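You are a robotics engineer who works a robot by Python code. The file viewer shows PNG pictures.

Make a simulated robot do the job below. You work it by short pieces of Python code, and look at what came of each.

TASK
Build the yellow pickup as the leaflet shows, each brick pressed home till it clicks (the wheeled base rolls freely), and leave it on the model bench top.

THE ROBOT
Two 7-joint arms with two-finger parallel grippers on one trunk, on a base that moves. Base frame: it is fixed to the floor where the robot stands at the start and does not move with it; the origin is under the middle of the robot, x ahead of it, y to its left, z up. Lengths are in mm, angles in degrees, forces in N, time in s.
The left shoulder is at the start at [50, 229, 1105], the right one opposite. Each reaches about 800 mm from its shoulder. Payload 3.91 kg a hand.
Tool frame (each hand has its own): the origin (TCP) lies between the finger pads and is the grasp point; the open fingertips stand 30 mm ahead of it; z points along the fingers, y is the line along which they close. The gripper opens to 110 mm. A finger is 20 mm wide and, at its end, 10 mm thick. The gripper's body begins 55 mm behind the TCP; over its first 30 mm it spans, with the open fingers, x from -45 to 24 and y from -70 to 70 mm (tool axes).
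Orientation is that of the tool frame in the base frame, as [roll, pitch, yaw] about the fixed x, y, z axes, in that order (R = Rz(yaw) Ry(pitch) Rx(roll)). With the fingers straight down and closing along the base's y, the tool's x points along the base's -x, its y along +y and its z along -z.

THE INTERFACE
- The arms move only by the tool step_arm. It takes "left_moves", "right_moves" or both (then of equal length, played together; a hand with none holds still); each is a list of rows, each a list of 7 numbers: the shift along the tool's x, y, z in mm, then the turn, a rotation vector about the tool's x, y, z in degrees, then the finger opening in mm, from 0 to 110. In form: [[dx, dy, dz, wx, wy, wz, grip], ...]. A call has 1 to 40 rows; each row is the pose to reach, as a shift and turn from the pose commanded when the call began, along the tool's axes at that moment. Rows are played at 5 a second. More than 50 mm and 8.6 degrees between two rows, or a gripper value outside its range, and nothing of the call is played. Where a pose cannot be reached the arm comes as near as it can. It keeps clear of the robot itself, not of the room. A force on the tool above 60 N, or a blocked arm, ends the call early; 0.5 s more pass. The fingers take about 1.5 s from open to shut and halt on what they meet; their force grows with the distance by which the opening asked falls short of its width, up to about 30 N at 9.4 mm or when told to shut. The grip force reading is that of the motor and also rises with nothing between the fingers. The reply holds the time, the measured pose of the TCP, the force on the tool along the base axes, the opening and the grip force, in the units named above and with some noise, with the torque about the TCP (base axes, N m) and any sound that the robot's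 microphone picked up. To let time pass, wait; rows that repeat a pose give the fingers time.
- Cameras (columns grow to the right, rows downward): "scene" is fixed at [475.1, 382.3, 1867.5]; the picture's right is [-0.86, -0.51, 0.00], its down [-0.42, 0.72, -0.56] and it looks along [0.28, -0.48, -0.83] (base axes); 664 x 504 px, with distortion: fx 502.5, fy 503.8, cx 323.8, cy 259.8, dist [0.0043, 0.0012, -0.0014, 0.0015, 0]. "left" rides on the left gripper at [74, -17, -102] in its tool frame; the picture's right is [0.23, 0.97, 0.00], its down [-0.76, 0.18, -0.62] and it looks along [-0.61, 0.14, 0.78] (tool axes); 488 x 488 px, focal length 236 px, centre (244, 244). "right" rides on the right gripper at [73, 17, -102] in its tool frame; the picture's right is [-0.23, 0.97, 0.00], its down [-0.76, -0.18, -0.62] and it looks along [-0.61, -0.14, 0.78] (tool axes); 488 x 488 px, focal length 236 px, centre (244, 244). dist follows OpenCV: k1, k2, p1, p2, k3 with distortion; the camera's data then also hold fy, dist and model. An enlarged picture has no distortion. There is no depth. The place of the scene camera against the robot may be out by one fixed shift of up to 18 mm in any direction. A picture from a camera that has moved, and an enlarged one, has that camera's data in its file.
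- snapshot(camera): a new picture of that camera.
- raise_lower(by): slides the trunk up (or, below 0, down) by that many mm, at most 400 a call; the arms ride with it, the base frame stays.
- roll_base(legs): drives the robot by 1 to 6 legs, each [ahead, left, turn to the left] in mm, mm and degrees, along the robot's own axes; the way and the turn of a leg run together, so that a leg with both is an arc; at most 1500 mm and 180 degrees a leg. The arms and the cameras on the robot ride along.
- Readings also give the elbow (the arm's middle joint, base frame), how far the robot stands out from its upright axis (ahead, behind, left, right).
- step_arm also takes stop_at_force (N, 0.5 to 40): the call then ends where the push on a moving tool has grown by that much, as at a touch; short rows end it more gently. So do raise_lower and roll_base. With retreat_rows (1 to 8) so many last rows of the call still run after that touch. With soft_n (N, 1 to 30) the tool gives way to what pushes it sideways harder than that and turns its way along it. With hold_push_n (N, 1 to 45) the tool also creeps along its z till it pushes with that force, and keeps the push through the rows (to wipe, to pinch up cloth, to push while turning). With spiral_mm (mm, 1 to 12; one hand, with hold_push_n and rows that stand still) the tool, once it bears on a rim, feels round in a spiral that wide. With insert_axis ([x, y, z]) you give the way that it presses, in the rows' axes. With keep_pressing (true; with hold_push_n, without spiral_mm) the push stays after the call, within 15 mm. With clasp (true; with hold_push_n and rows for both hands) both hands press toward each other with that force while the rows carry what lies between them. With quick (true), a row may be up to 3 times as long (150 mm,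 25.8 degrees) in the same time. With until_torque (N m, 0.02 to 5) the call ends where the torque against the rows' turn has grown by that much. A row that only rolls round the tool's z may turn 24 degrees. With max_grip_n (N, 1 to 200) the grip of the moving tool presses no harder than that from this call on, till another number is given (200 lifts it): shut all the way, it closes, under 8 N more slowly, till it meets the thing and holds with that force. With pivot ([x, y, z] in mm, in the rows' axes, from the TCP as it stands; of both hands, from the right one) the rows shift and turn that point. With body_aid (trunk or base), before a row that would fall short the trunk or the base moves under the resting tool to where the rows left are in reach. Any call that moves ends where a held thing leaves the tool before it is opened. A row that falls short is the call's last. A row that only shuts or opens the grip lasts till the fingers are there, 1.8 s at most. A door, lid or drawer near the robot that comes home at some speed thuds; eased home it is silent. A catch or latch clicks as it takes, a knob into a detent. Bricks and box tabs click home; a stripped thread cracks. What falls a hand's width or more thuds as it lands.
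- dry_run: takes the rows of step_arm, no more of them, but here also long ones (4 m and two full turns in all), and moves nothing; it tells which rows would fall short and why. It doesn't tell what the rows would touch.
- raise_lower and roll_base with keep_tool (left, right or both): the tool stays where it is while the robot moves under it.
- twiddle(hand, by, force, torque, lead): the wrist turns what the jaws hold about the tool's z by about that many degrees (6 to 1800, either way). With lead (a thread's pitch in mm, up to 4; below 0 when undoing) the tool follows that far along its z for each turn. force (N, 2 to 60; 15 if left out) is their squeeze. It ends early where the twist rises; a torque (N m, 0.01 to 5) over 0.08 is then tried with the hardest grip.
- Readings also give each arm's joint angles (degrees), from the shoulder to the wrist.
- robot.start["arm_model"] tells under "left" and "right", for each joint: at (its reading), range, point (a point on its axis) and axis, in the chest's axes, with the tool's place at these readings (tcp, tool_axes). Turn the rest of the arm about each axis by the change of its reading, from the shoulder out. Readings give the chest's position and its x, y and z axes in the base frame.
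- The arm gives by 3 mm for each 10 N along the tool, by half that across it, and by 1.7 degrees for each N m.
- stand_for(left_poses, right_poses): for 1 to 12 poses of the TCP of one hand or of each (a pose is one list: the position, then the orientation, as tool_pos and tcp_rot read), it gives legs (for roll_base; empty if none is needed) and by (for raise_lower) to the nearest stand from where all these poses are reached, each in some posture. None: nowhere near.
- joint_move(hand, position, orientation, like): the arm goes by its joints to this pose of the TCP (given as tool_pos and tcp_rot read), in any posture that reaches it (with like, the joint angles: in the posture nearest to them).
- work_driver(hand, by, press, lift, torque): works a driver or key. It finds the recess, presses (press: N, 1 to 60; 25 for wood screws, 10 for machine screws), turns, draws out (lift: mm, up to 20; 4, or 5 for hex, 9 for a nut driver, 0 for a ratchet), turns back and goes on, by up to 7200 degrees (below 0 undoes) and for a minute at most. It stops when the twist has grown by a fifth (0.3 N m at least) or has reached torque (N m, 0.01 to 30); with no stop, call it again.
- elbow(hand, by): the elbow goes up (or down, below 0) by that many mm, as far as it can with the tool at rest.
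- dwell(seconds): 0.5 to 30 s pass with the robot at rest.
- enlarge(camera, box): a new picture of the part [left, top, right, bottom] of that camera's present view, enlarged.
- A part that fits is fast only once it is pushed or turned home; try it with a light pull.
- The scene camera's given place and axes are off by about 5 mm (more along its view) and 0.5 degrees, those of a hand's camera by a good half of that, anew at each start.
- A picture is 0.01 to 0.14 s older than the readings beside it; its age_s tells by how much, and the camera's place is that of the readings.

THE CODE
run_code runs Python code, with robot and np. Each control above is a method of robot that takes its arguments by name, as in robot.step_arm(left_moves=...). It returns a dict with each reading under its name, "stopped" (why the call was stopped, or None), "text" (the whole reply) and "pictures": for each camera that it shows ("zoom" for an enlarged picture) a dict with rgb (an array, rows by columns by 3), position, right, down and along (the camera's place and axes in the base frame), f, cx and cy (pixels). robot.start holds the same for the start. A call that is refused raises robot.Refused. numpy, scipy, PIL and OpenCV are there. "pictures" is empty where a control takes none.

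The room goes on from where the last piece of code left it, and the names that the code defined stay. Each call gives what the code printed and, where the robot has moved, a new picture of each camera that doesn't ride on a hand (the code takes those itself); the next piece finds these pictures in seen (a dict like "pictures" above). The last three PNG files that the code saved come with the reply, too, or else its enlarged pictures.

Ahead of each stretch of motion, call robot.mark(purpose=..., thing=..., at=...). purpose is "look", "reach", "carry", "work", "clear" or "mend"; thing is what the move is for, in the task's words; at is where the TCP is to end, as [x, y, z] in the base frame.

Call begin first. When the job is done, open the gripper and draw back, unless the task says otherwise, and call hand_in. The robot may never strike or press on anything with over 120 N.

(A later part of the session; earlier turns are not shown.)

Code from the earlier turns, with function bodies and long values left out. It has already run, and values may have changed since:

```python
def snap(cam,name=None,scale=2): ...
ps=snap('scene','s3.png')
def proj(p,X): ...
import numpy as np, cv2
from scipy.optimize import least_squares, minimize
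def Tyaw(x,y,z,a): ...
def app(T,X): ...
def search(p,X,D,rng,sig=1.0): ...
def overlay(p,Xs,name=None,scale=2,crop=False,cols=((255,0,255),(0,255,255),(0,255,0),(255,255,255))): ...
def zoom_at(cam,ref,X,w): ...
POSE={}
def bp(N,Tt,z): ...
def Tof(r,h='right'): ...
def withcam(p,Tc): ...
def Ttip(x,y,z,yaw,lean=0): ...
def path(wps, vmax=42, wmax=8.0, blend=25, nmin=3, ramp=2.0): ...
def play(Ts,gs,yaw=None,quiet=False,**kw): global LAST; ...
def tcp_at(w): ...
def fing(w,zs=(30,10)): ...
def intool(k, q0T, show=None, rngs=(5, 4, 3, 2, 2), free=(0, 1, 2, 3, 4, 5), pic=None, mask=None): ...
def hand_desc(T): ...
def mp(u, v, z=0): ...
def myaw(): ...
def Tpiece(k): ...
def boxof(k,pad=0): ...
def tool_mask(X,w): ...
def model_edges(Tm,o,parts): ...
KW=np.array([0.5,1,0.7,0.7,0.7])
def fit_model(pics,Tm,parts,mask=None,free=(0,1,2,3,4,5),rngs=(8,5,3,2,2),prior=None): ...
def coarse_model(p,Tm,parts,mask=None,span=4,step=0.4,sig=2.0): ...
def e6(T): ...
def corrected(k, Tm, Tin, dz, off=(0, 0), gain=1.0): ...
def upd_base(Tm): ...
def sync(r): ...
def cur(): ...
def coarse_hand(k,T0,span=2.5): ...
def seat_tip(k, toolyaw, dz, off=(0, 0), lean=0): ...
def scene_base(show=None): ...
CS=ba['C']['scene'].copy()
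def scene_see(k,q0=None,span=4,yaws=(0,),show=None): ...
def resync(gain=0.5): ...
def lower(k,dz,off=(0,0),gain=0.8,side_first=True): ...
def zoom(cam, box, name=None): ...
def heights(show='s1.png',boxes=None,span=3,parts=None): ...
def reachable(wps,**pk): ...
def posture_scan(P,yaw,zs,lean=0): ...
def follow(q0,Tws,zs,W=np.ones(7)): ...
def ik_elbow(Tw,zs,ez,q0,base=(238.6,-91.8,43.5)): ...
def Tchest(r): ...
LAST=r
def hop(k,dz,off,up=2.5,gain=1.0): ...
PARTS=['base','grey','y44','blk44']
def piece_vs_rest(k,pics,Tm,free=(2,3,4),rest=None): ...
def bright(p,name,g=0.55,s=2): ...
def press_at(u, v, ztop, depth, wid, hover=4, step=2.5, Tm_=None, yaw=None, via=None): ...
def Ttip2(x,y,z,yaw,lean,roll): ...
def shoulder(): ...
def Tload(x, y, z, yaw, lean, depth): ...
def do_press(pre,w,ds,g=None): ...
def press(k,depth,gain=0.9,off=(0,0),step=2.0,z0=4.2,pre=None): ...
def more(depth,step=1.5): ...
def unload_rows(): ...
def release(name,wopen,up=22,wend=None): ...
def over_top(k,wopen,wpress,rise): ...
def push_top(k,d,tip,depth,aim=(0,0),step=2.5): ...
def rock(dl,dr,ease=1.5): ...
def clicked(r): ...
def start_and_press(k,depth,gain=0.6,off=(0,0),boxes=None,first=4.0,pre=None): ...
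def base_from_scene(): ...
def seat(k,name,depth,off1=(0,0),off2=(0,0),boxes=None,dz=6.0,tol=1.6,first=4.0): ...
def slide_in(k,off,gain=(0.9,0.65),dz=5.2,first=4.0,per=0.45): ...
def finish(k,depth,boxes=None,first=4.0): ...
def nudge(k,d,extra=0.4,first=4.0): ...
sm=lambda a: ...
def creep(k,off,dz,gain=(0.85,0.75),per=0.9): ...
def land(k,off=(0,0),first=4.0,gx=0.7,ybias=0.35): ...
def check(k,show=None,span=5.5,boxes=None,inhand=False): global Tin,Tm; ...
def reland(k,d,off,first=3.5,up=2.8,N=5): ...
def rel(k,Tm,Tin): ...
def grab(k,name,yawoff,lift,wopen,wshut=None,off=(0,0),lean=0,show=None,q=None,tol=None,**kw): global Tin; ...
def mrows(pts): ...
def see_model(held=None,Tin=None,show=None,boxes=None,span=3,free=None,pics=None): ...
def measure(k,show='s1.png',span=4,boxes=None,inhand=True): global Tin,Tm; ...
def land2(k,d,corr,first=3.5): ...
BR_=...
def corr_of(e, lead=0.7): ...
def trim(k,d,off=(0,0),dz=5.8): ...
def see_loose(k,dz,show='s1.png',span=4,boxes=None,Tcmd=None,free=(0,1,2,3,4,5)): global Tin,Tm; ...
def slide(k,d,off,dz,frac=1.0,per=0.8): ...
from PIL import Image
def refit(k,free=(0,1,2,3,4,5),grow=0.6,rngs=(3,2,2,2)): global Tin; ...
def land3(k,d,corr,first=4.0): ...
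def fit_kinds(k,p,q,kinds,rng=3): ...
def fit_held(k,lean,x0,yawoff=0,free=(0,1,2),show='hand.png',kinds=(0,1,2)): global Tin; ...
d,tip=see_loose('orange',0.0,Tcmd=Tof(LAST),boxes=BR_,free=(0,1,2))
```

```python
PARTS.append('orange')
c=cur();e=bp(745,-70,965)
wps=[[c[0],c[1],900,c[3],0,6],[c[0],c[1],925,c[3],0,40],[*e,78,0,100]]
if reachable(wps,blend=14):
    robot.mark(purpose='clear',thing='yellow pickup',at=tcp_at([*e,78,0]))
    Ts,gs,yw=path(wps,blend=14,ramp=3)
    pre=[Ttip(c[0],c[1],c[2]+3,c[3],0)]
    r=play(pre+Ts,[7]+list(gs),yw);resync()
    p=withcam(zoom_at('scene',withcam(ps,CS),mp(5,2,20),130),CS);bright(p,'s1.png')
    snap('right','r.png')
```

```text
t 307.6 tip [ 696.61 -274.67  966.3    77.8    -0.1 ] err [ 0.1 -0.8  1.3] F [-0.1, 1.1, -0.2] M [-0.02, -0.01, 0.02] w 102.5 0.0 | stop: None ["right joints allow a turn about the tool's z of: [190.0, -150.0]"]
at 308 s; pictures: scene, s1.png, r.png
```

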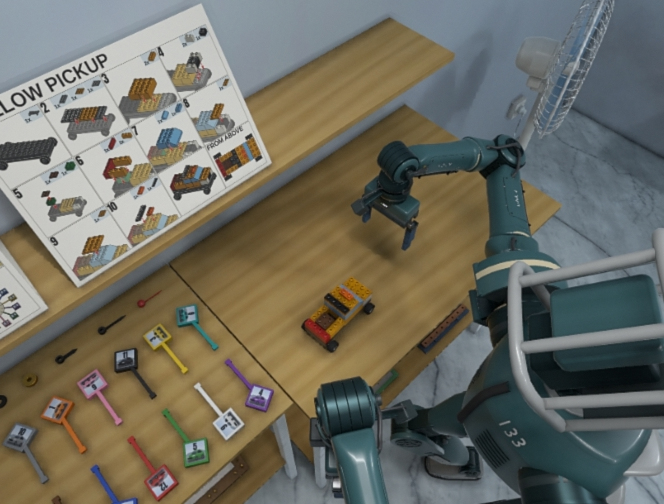

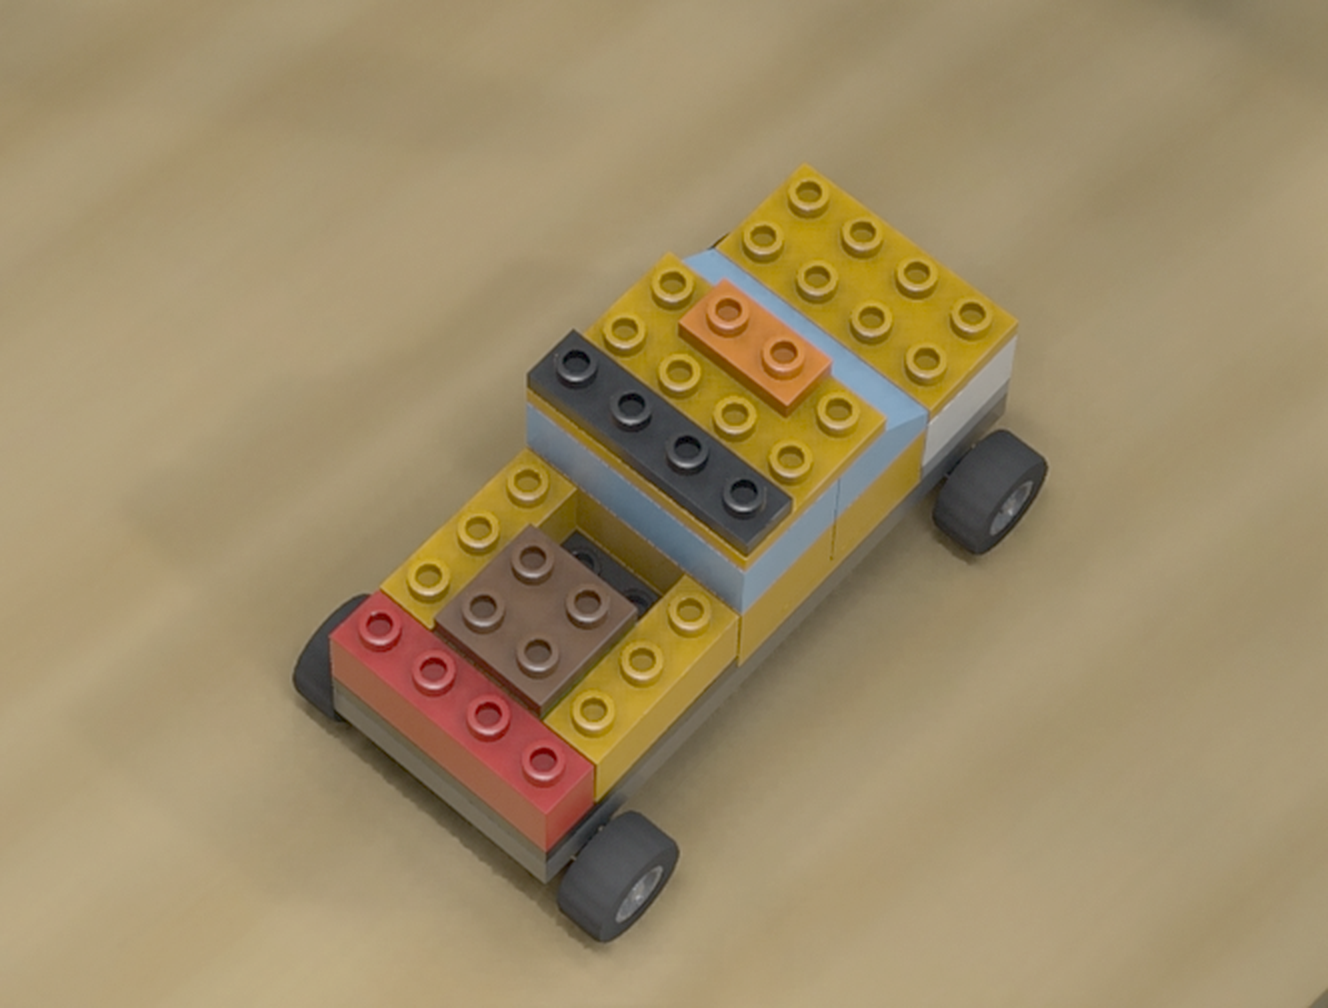

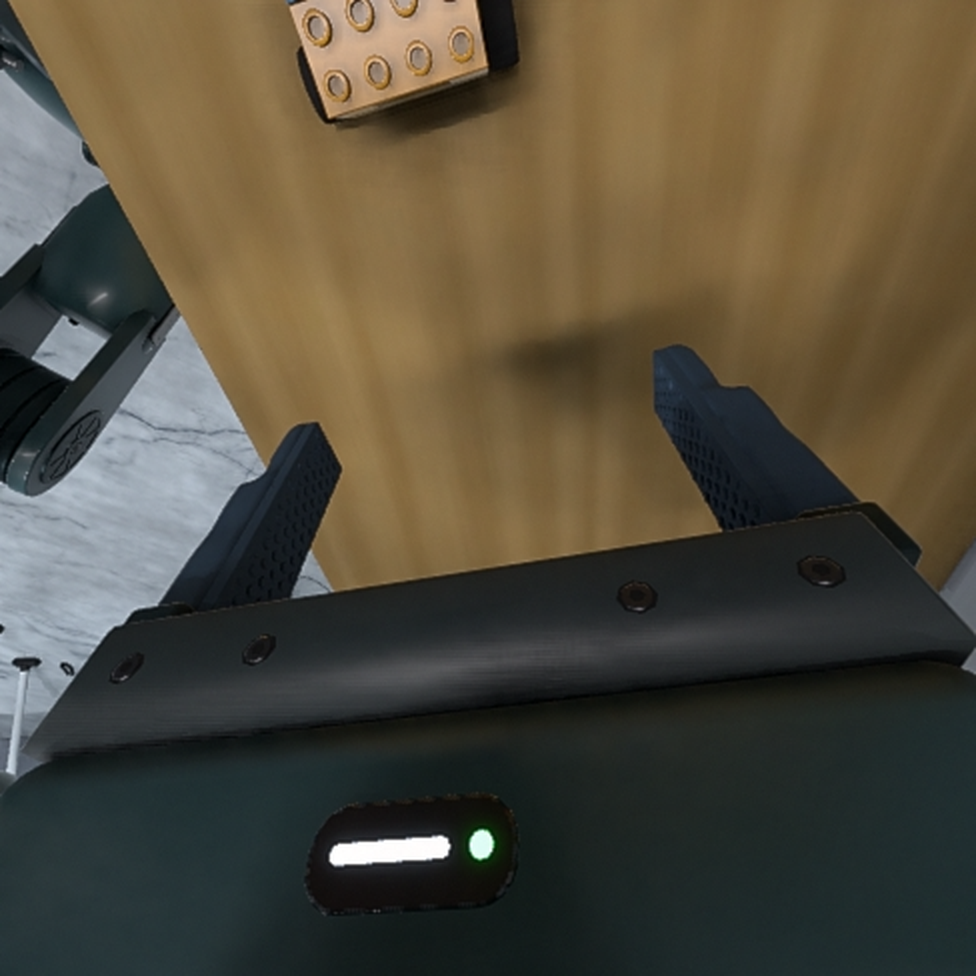

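```python
x=scene_base();print(x.round(2))
p=withcam(zoom_at('scene',withcam(ps,CS),mp(5,2,25),125),CS)
Tw=Tyaw(*POSE['base']) 
from scipy.spatial.transform import Rotation as Rot
def T6(x):
    T=np.eye(4);T[:3,:3]=Rot.from_euler('xyz',x[3:],degrees=True).as_matrix();T[:3,3]=x[:3];return T
x=np.array(x,float)
P,D,K,ID=model_edges(T6(x),np.array(p['position']),PARTS)
for rng in (4,3,2):
    T=T6(x);uv,N,wt=search(p,app(T,P),D@T[:3,:3].T,rng)
    def f(y):
        z=x.copy();z[[0,1,2,5]]=y;return wt*KW[K]*((proj(p,app(T6(z),P))-uv)*N).sum(1)
    s=least_squares(f,x[[0,1,2,5]],loss='cauchy',f_scale=0.5);x[[0,1,2,5]]=s.x
T=T6(x);print(x.round(2))
for k in PARTS:
    m=ID==k
    if m.sum()<15: print(k,'hidden');continue
    uv,N,wt=search(p,app(T,P[m]),D[m]@T[:3,:3].T,2.5)
    s=least_squares(lambda y:wt*((proj(p,app(T,P[m]+[0,0,y[0]]))-uv)*N).sum(1),[0.],loss='cauchy',f_scale=0.5);print(k,s.x.round(2),int(m.sum()))
overlay(p,[app(T,P)],'s1.png',scale=2)
a=robot.start['pictures']['scene']['rgb'];b=robot.snapshot(camera='scene')['pictures']['scene']['rgb']
Image.fromarray(np.hstack([a,b])).resize((1992,756)).save('cmp.png')
z=robot.enlarge(camera='scene',box=[160,145,270,205])['pictures']['zoom'];Image.fromarray(z['rgb']).resize((1328,1008),Image.LANCZOS).save('l8.png')
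print(LAST['left_grip_width'],LAST['right_grip_width'])
```

```text
scene base [ 719.07 -111.41 -101.46] was [ 720.5  -107.91 -101.45] 0.18
[ 719.07 -111.41  825.28    0.      0.   -101.46]
[ 719.06 -111.47  825.2     0.      0.   -101.46]
base hidden
grey hidden
y44 hidden
blk44 [0.3] 25
y24a hidden
y24b hidden
whA hidden
whB hidden
blk22 hidden
green hidden
brown [0.05] 216
y13a [-0.16] 153
y13b [-0.13] 150
red [0.07] 218
blue hidden
slope hidden
y24p [0.03] 396
y34 [-0.06] 262
blk14 [-0.03] 240
orange [-0.05] 128
109.9 102.5
at 308 s; pictures: s1.png, cmp.png, l8.png
```

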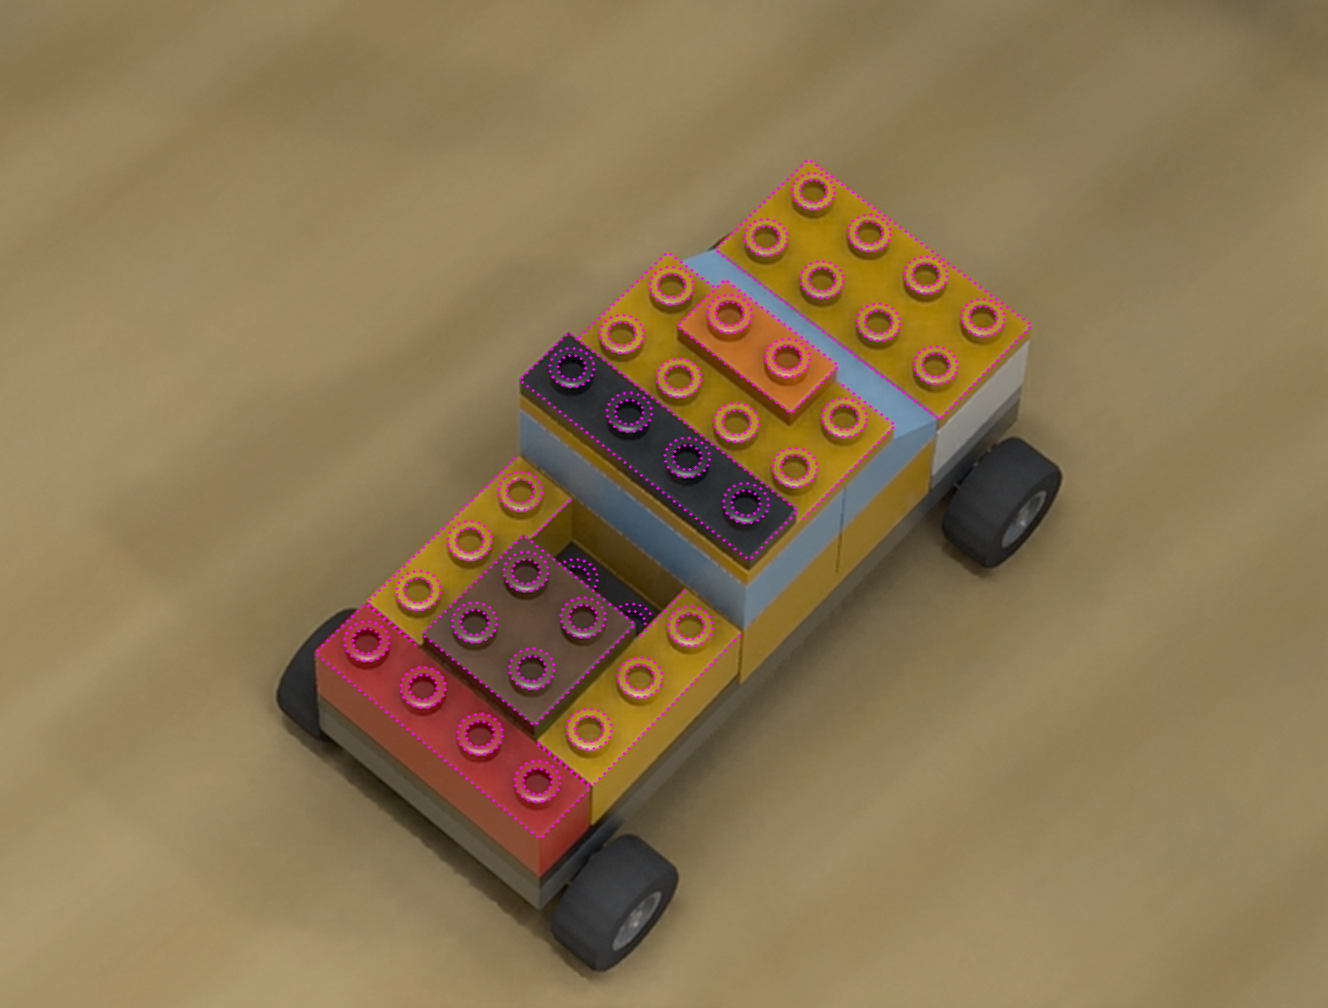

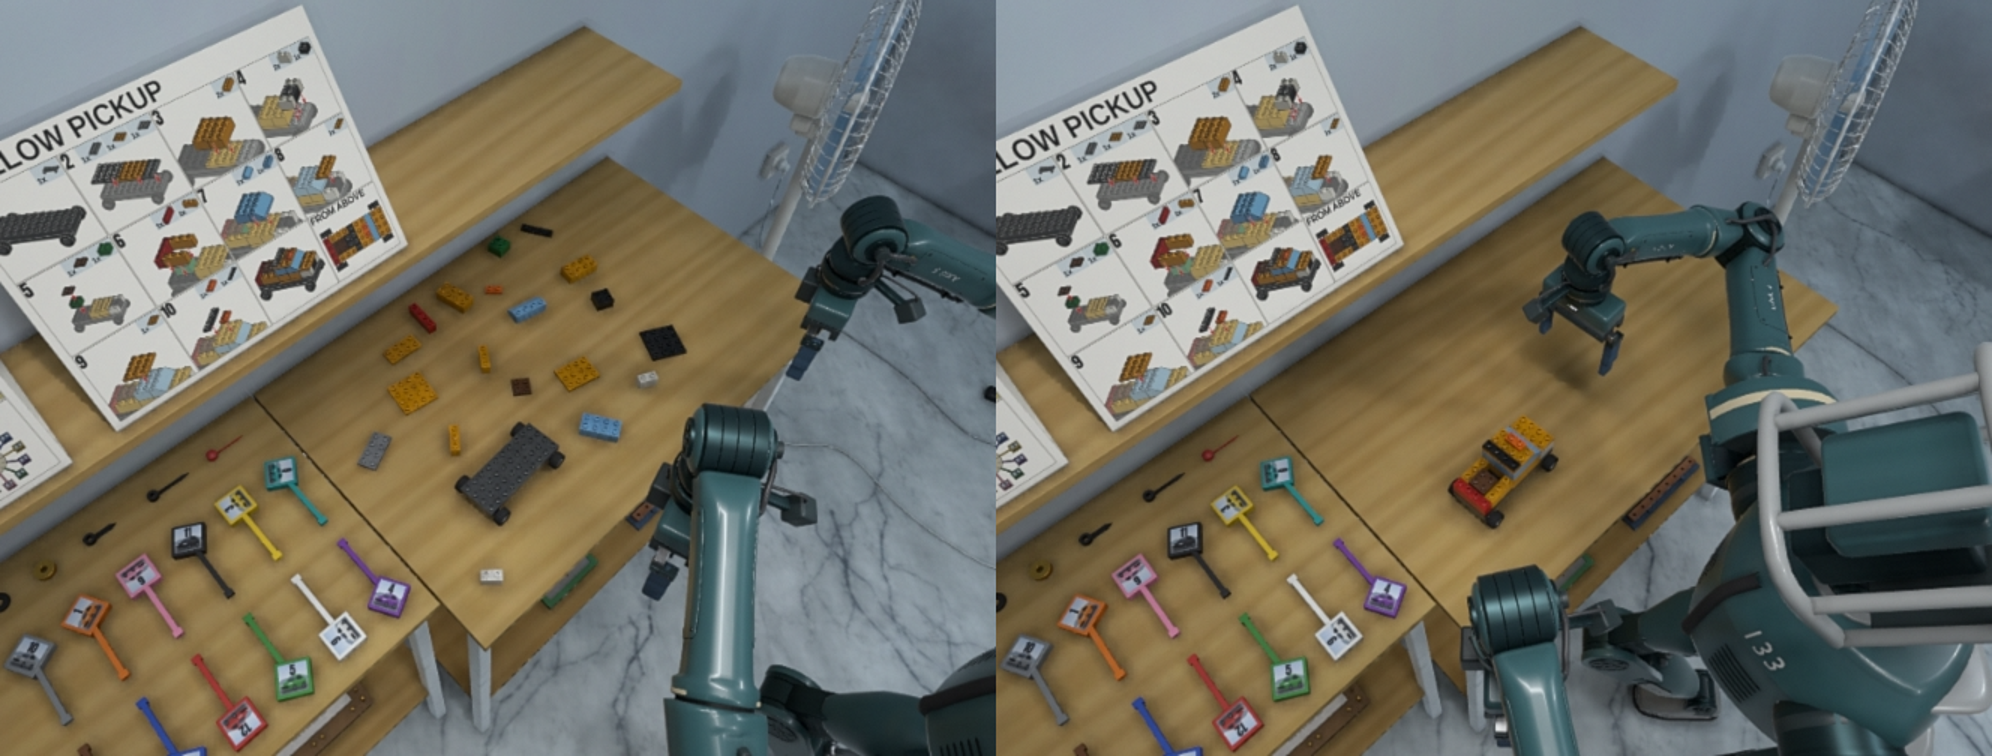

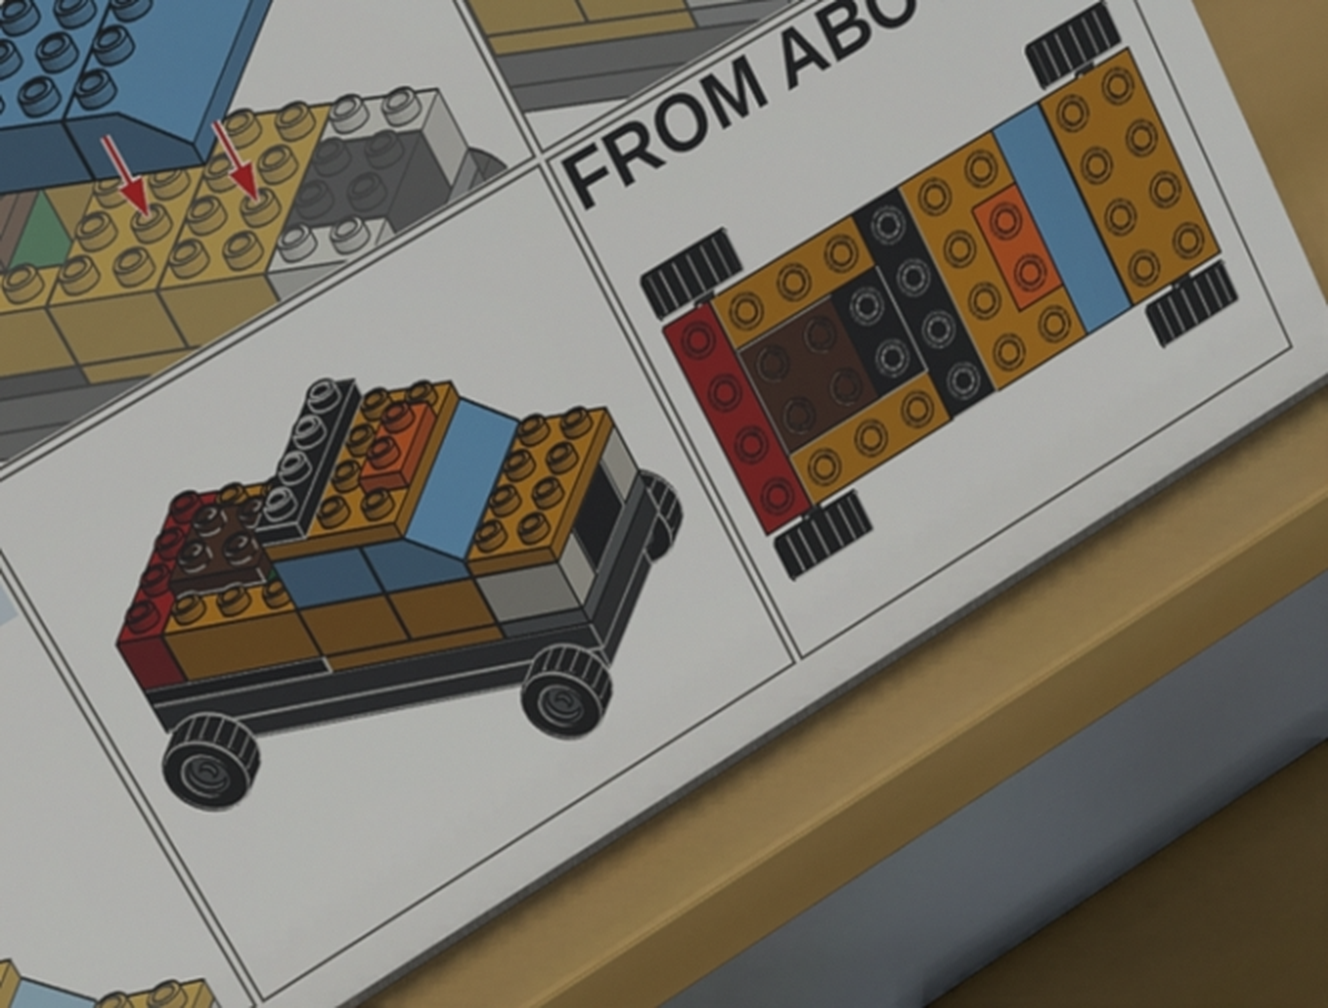

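Request:
hand_in()

```text
Handed in.
```

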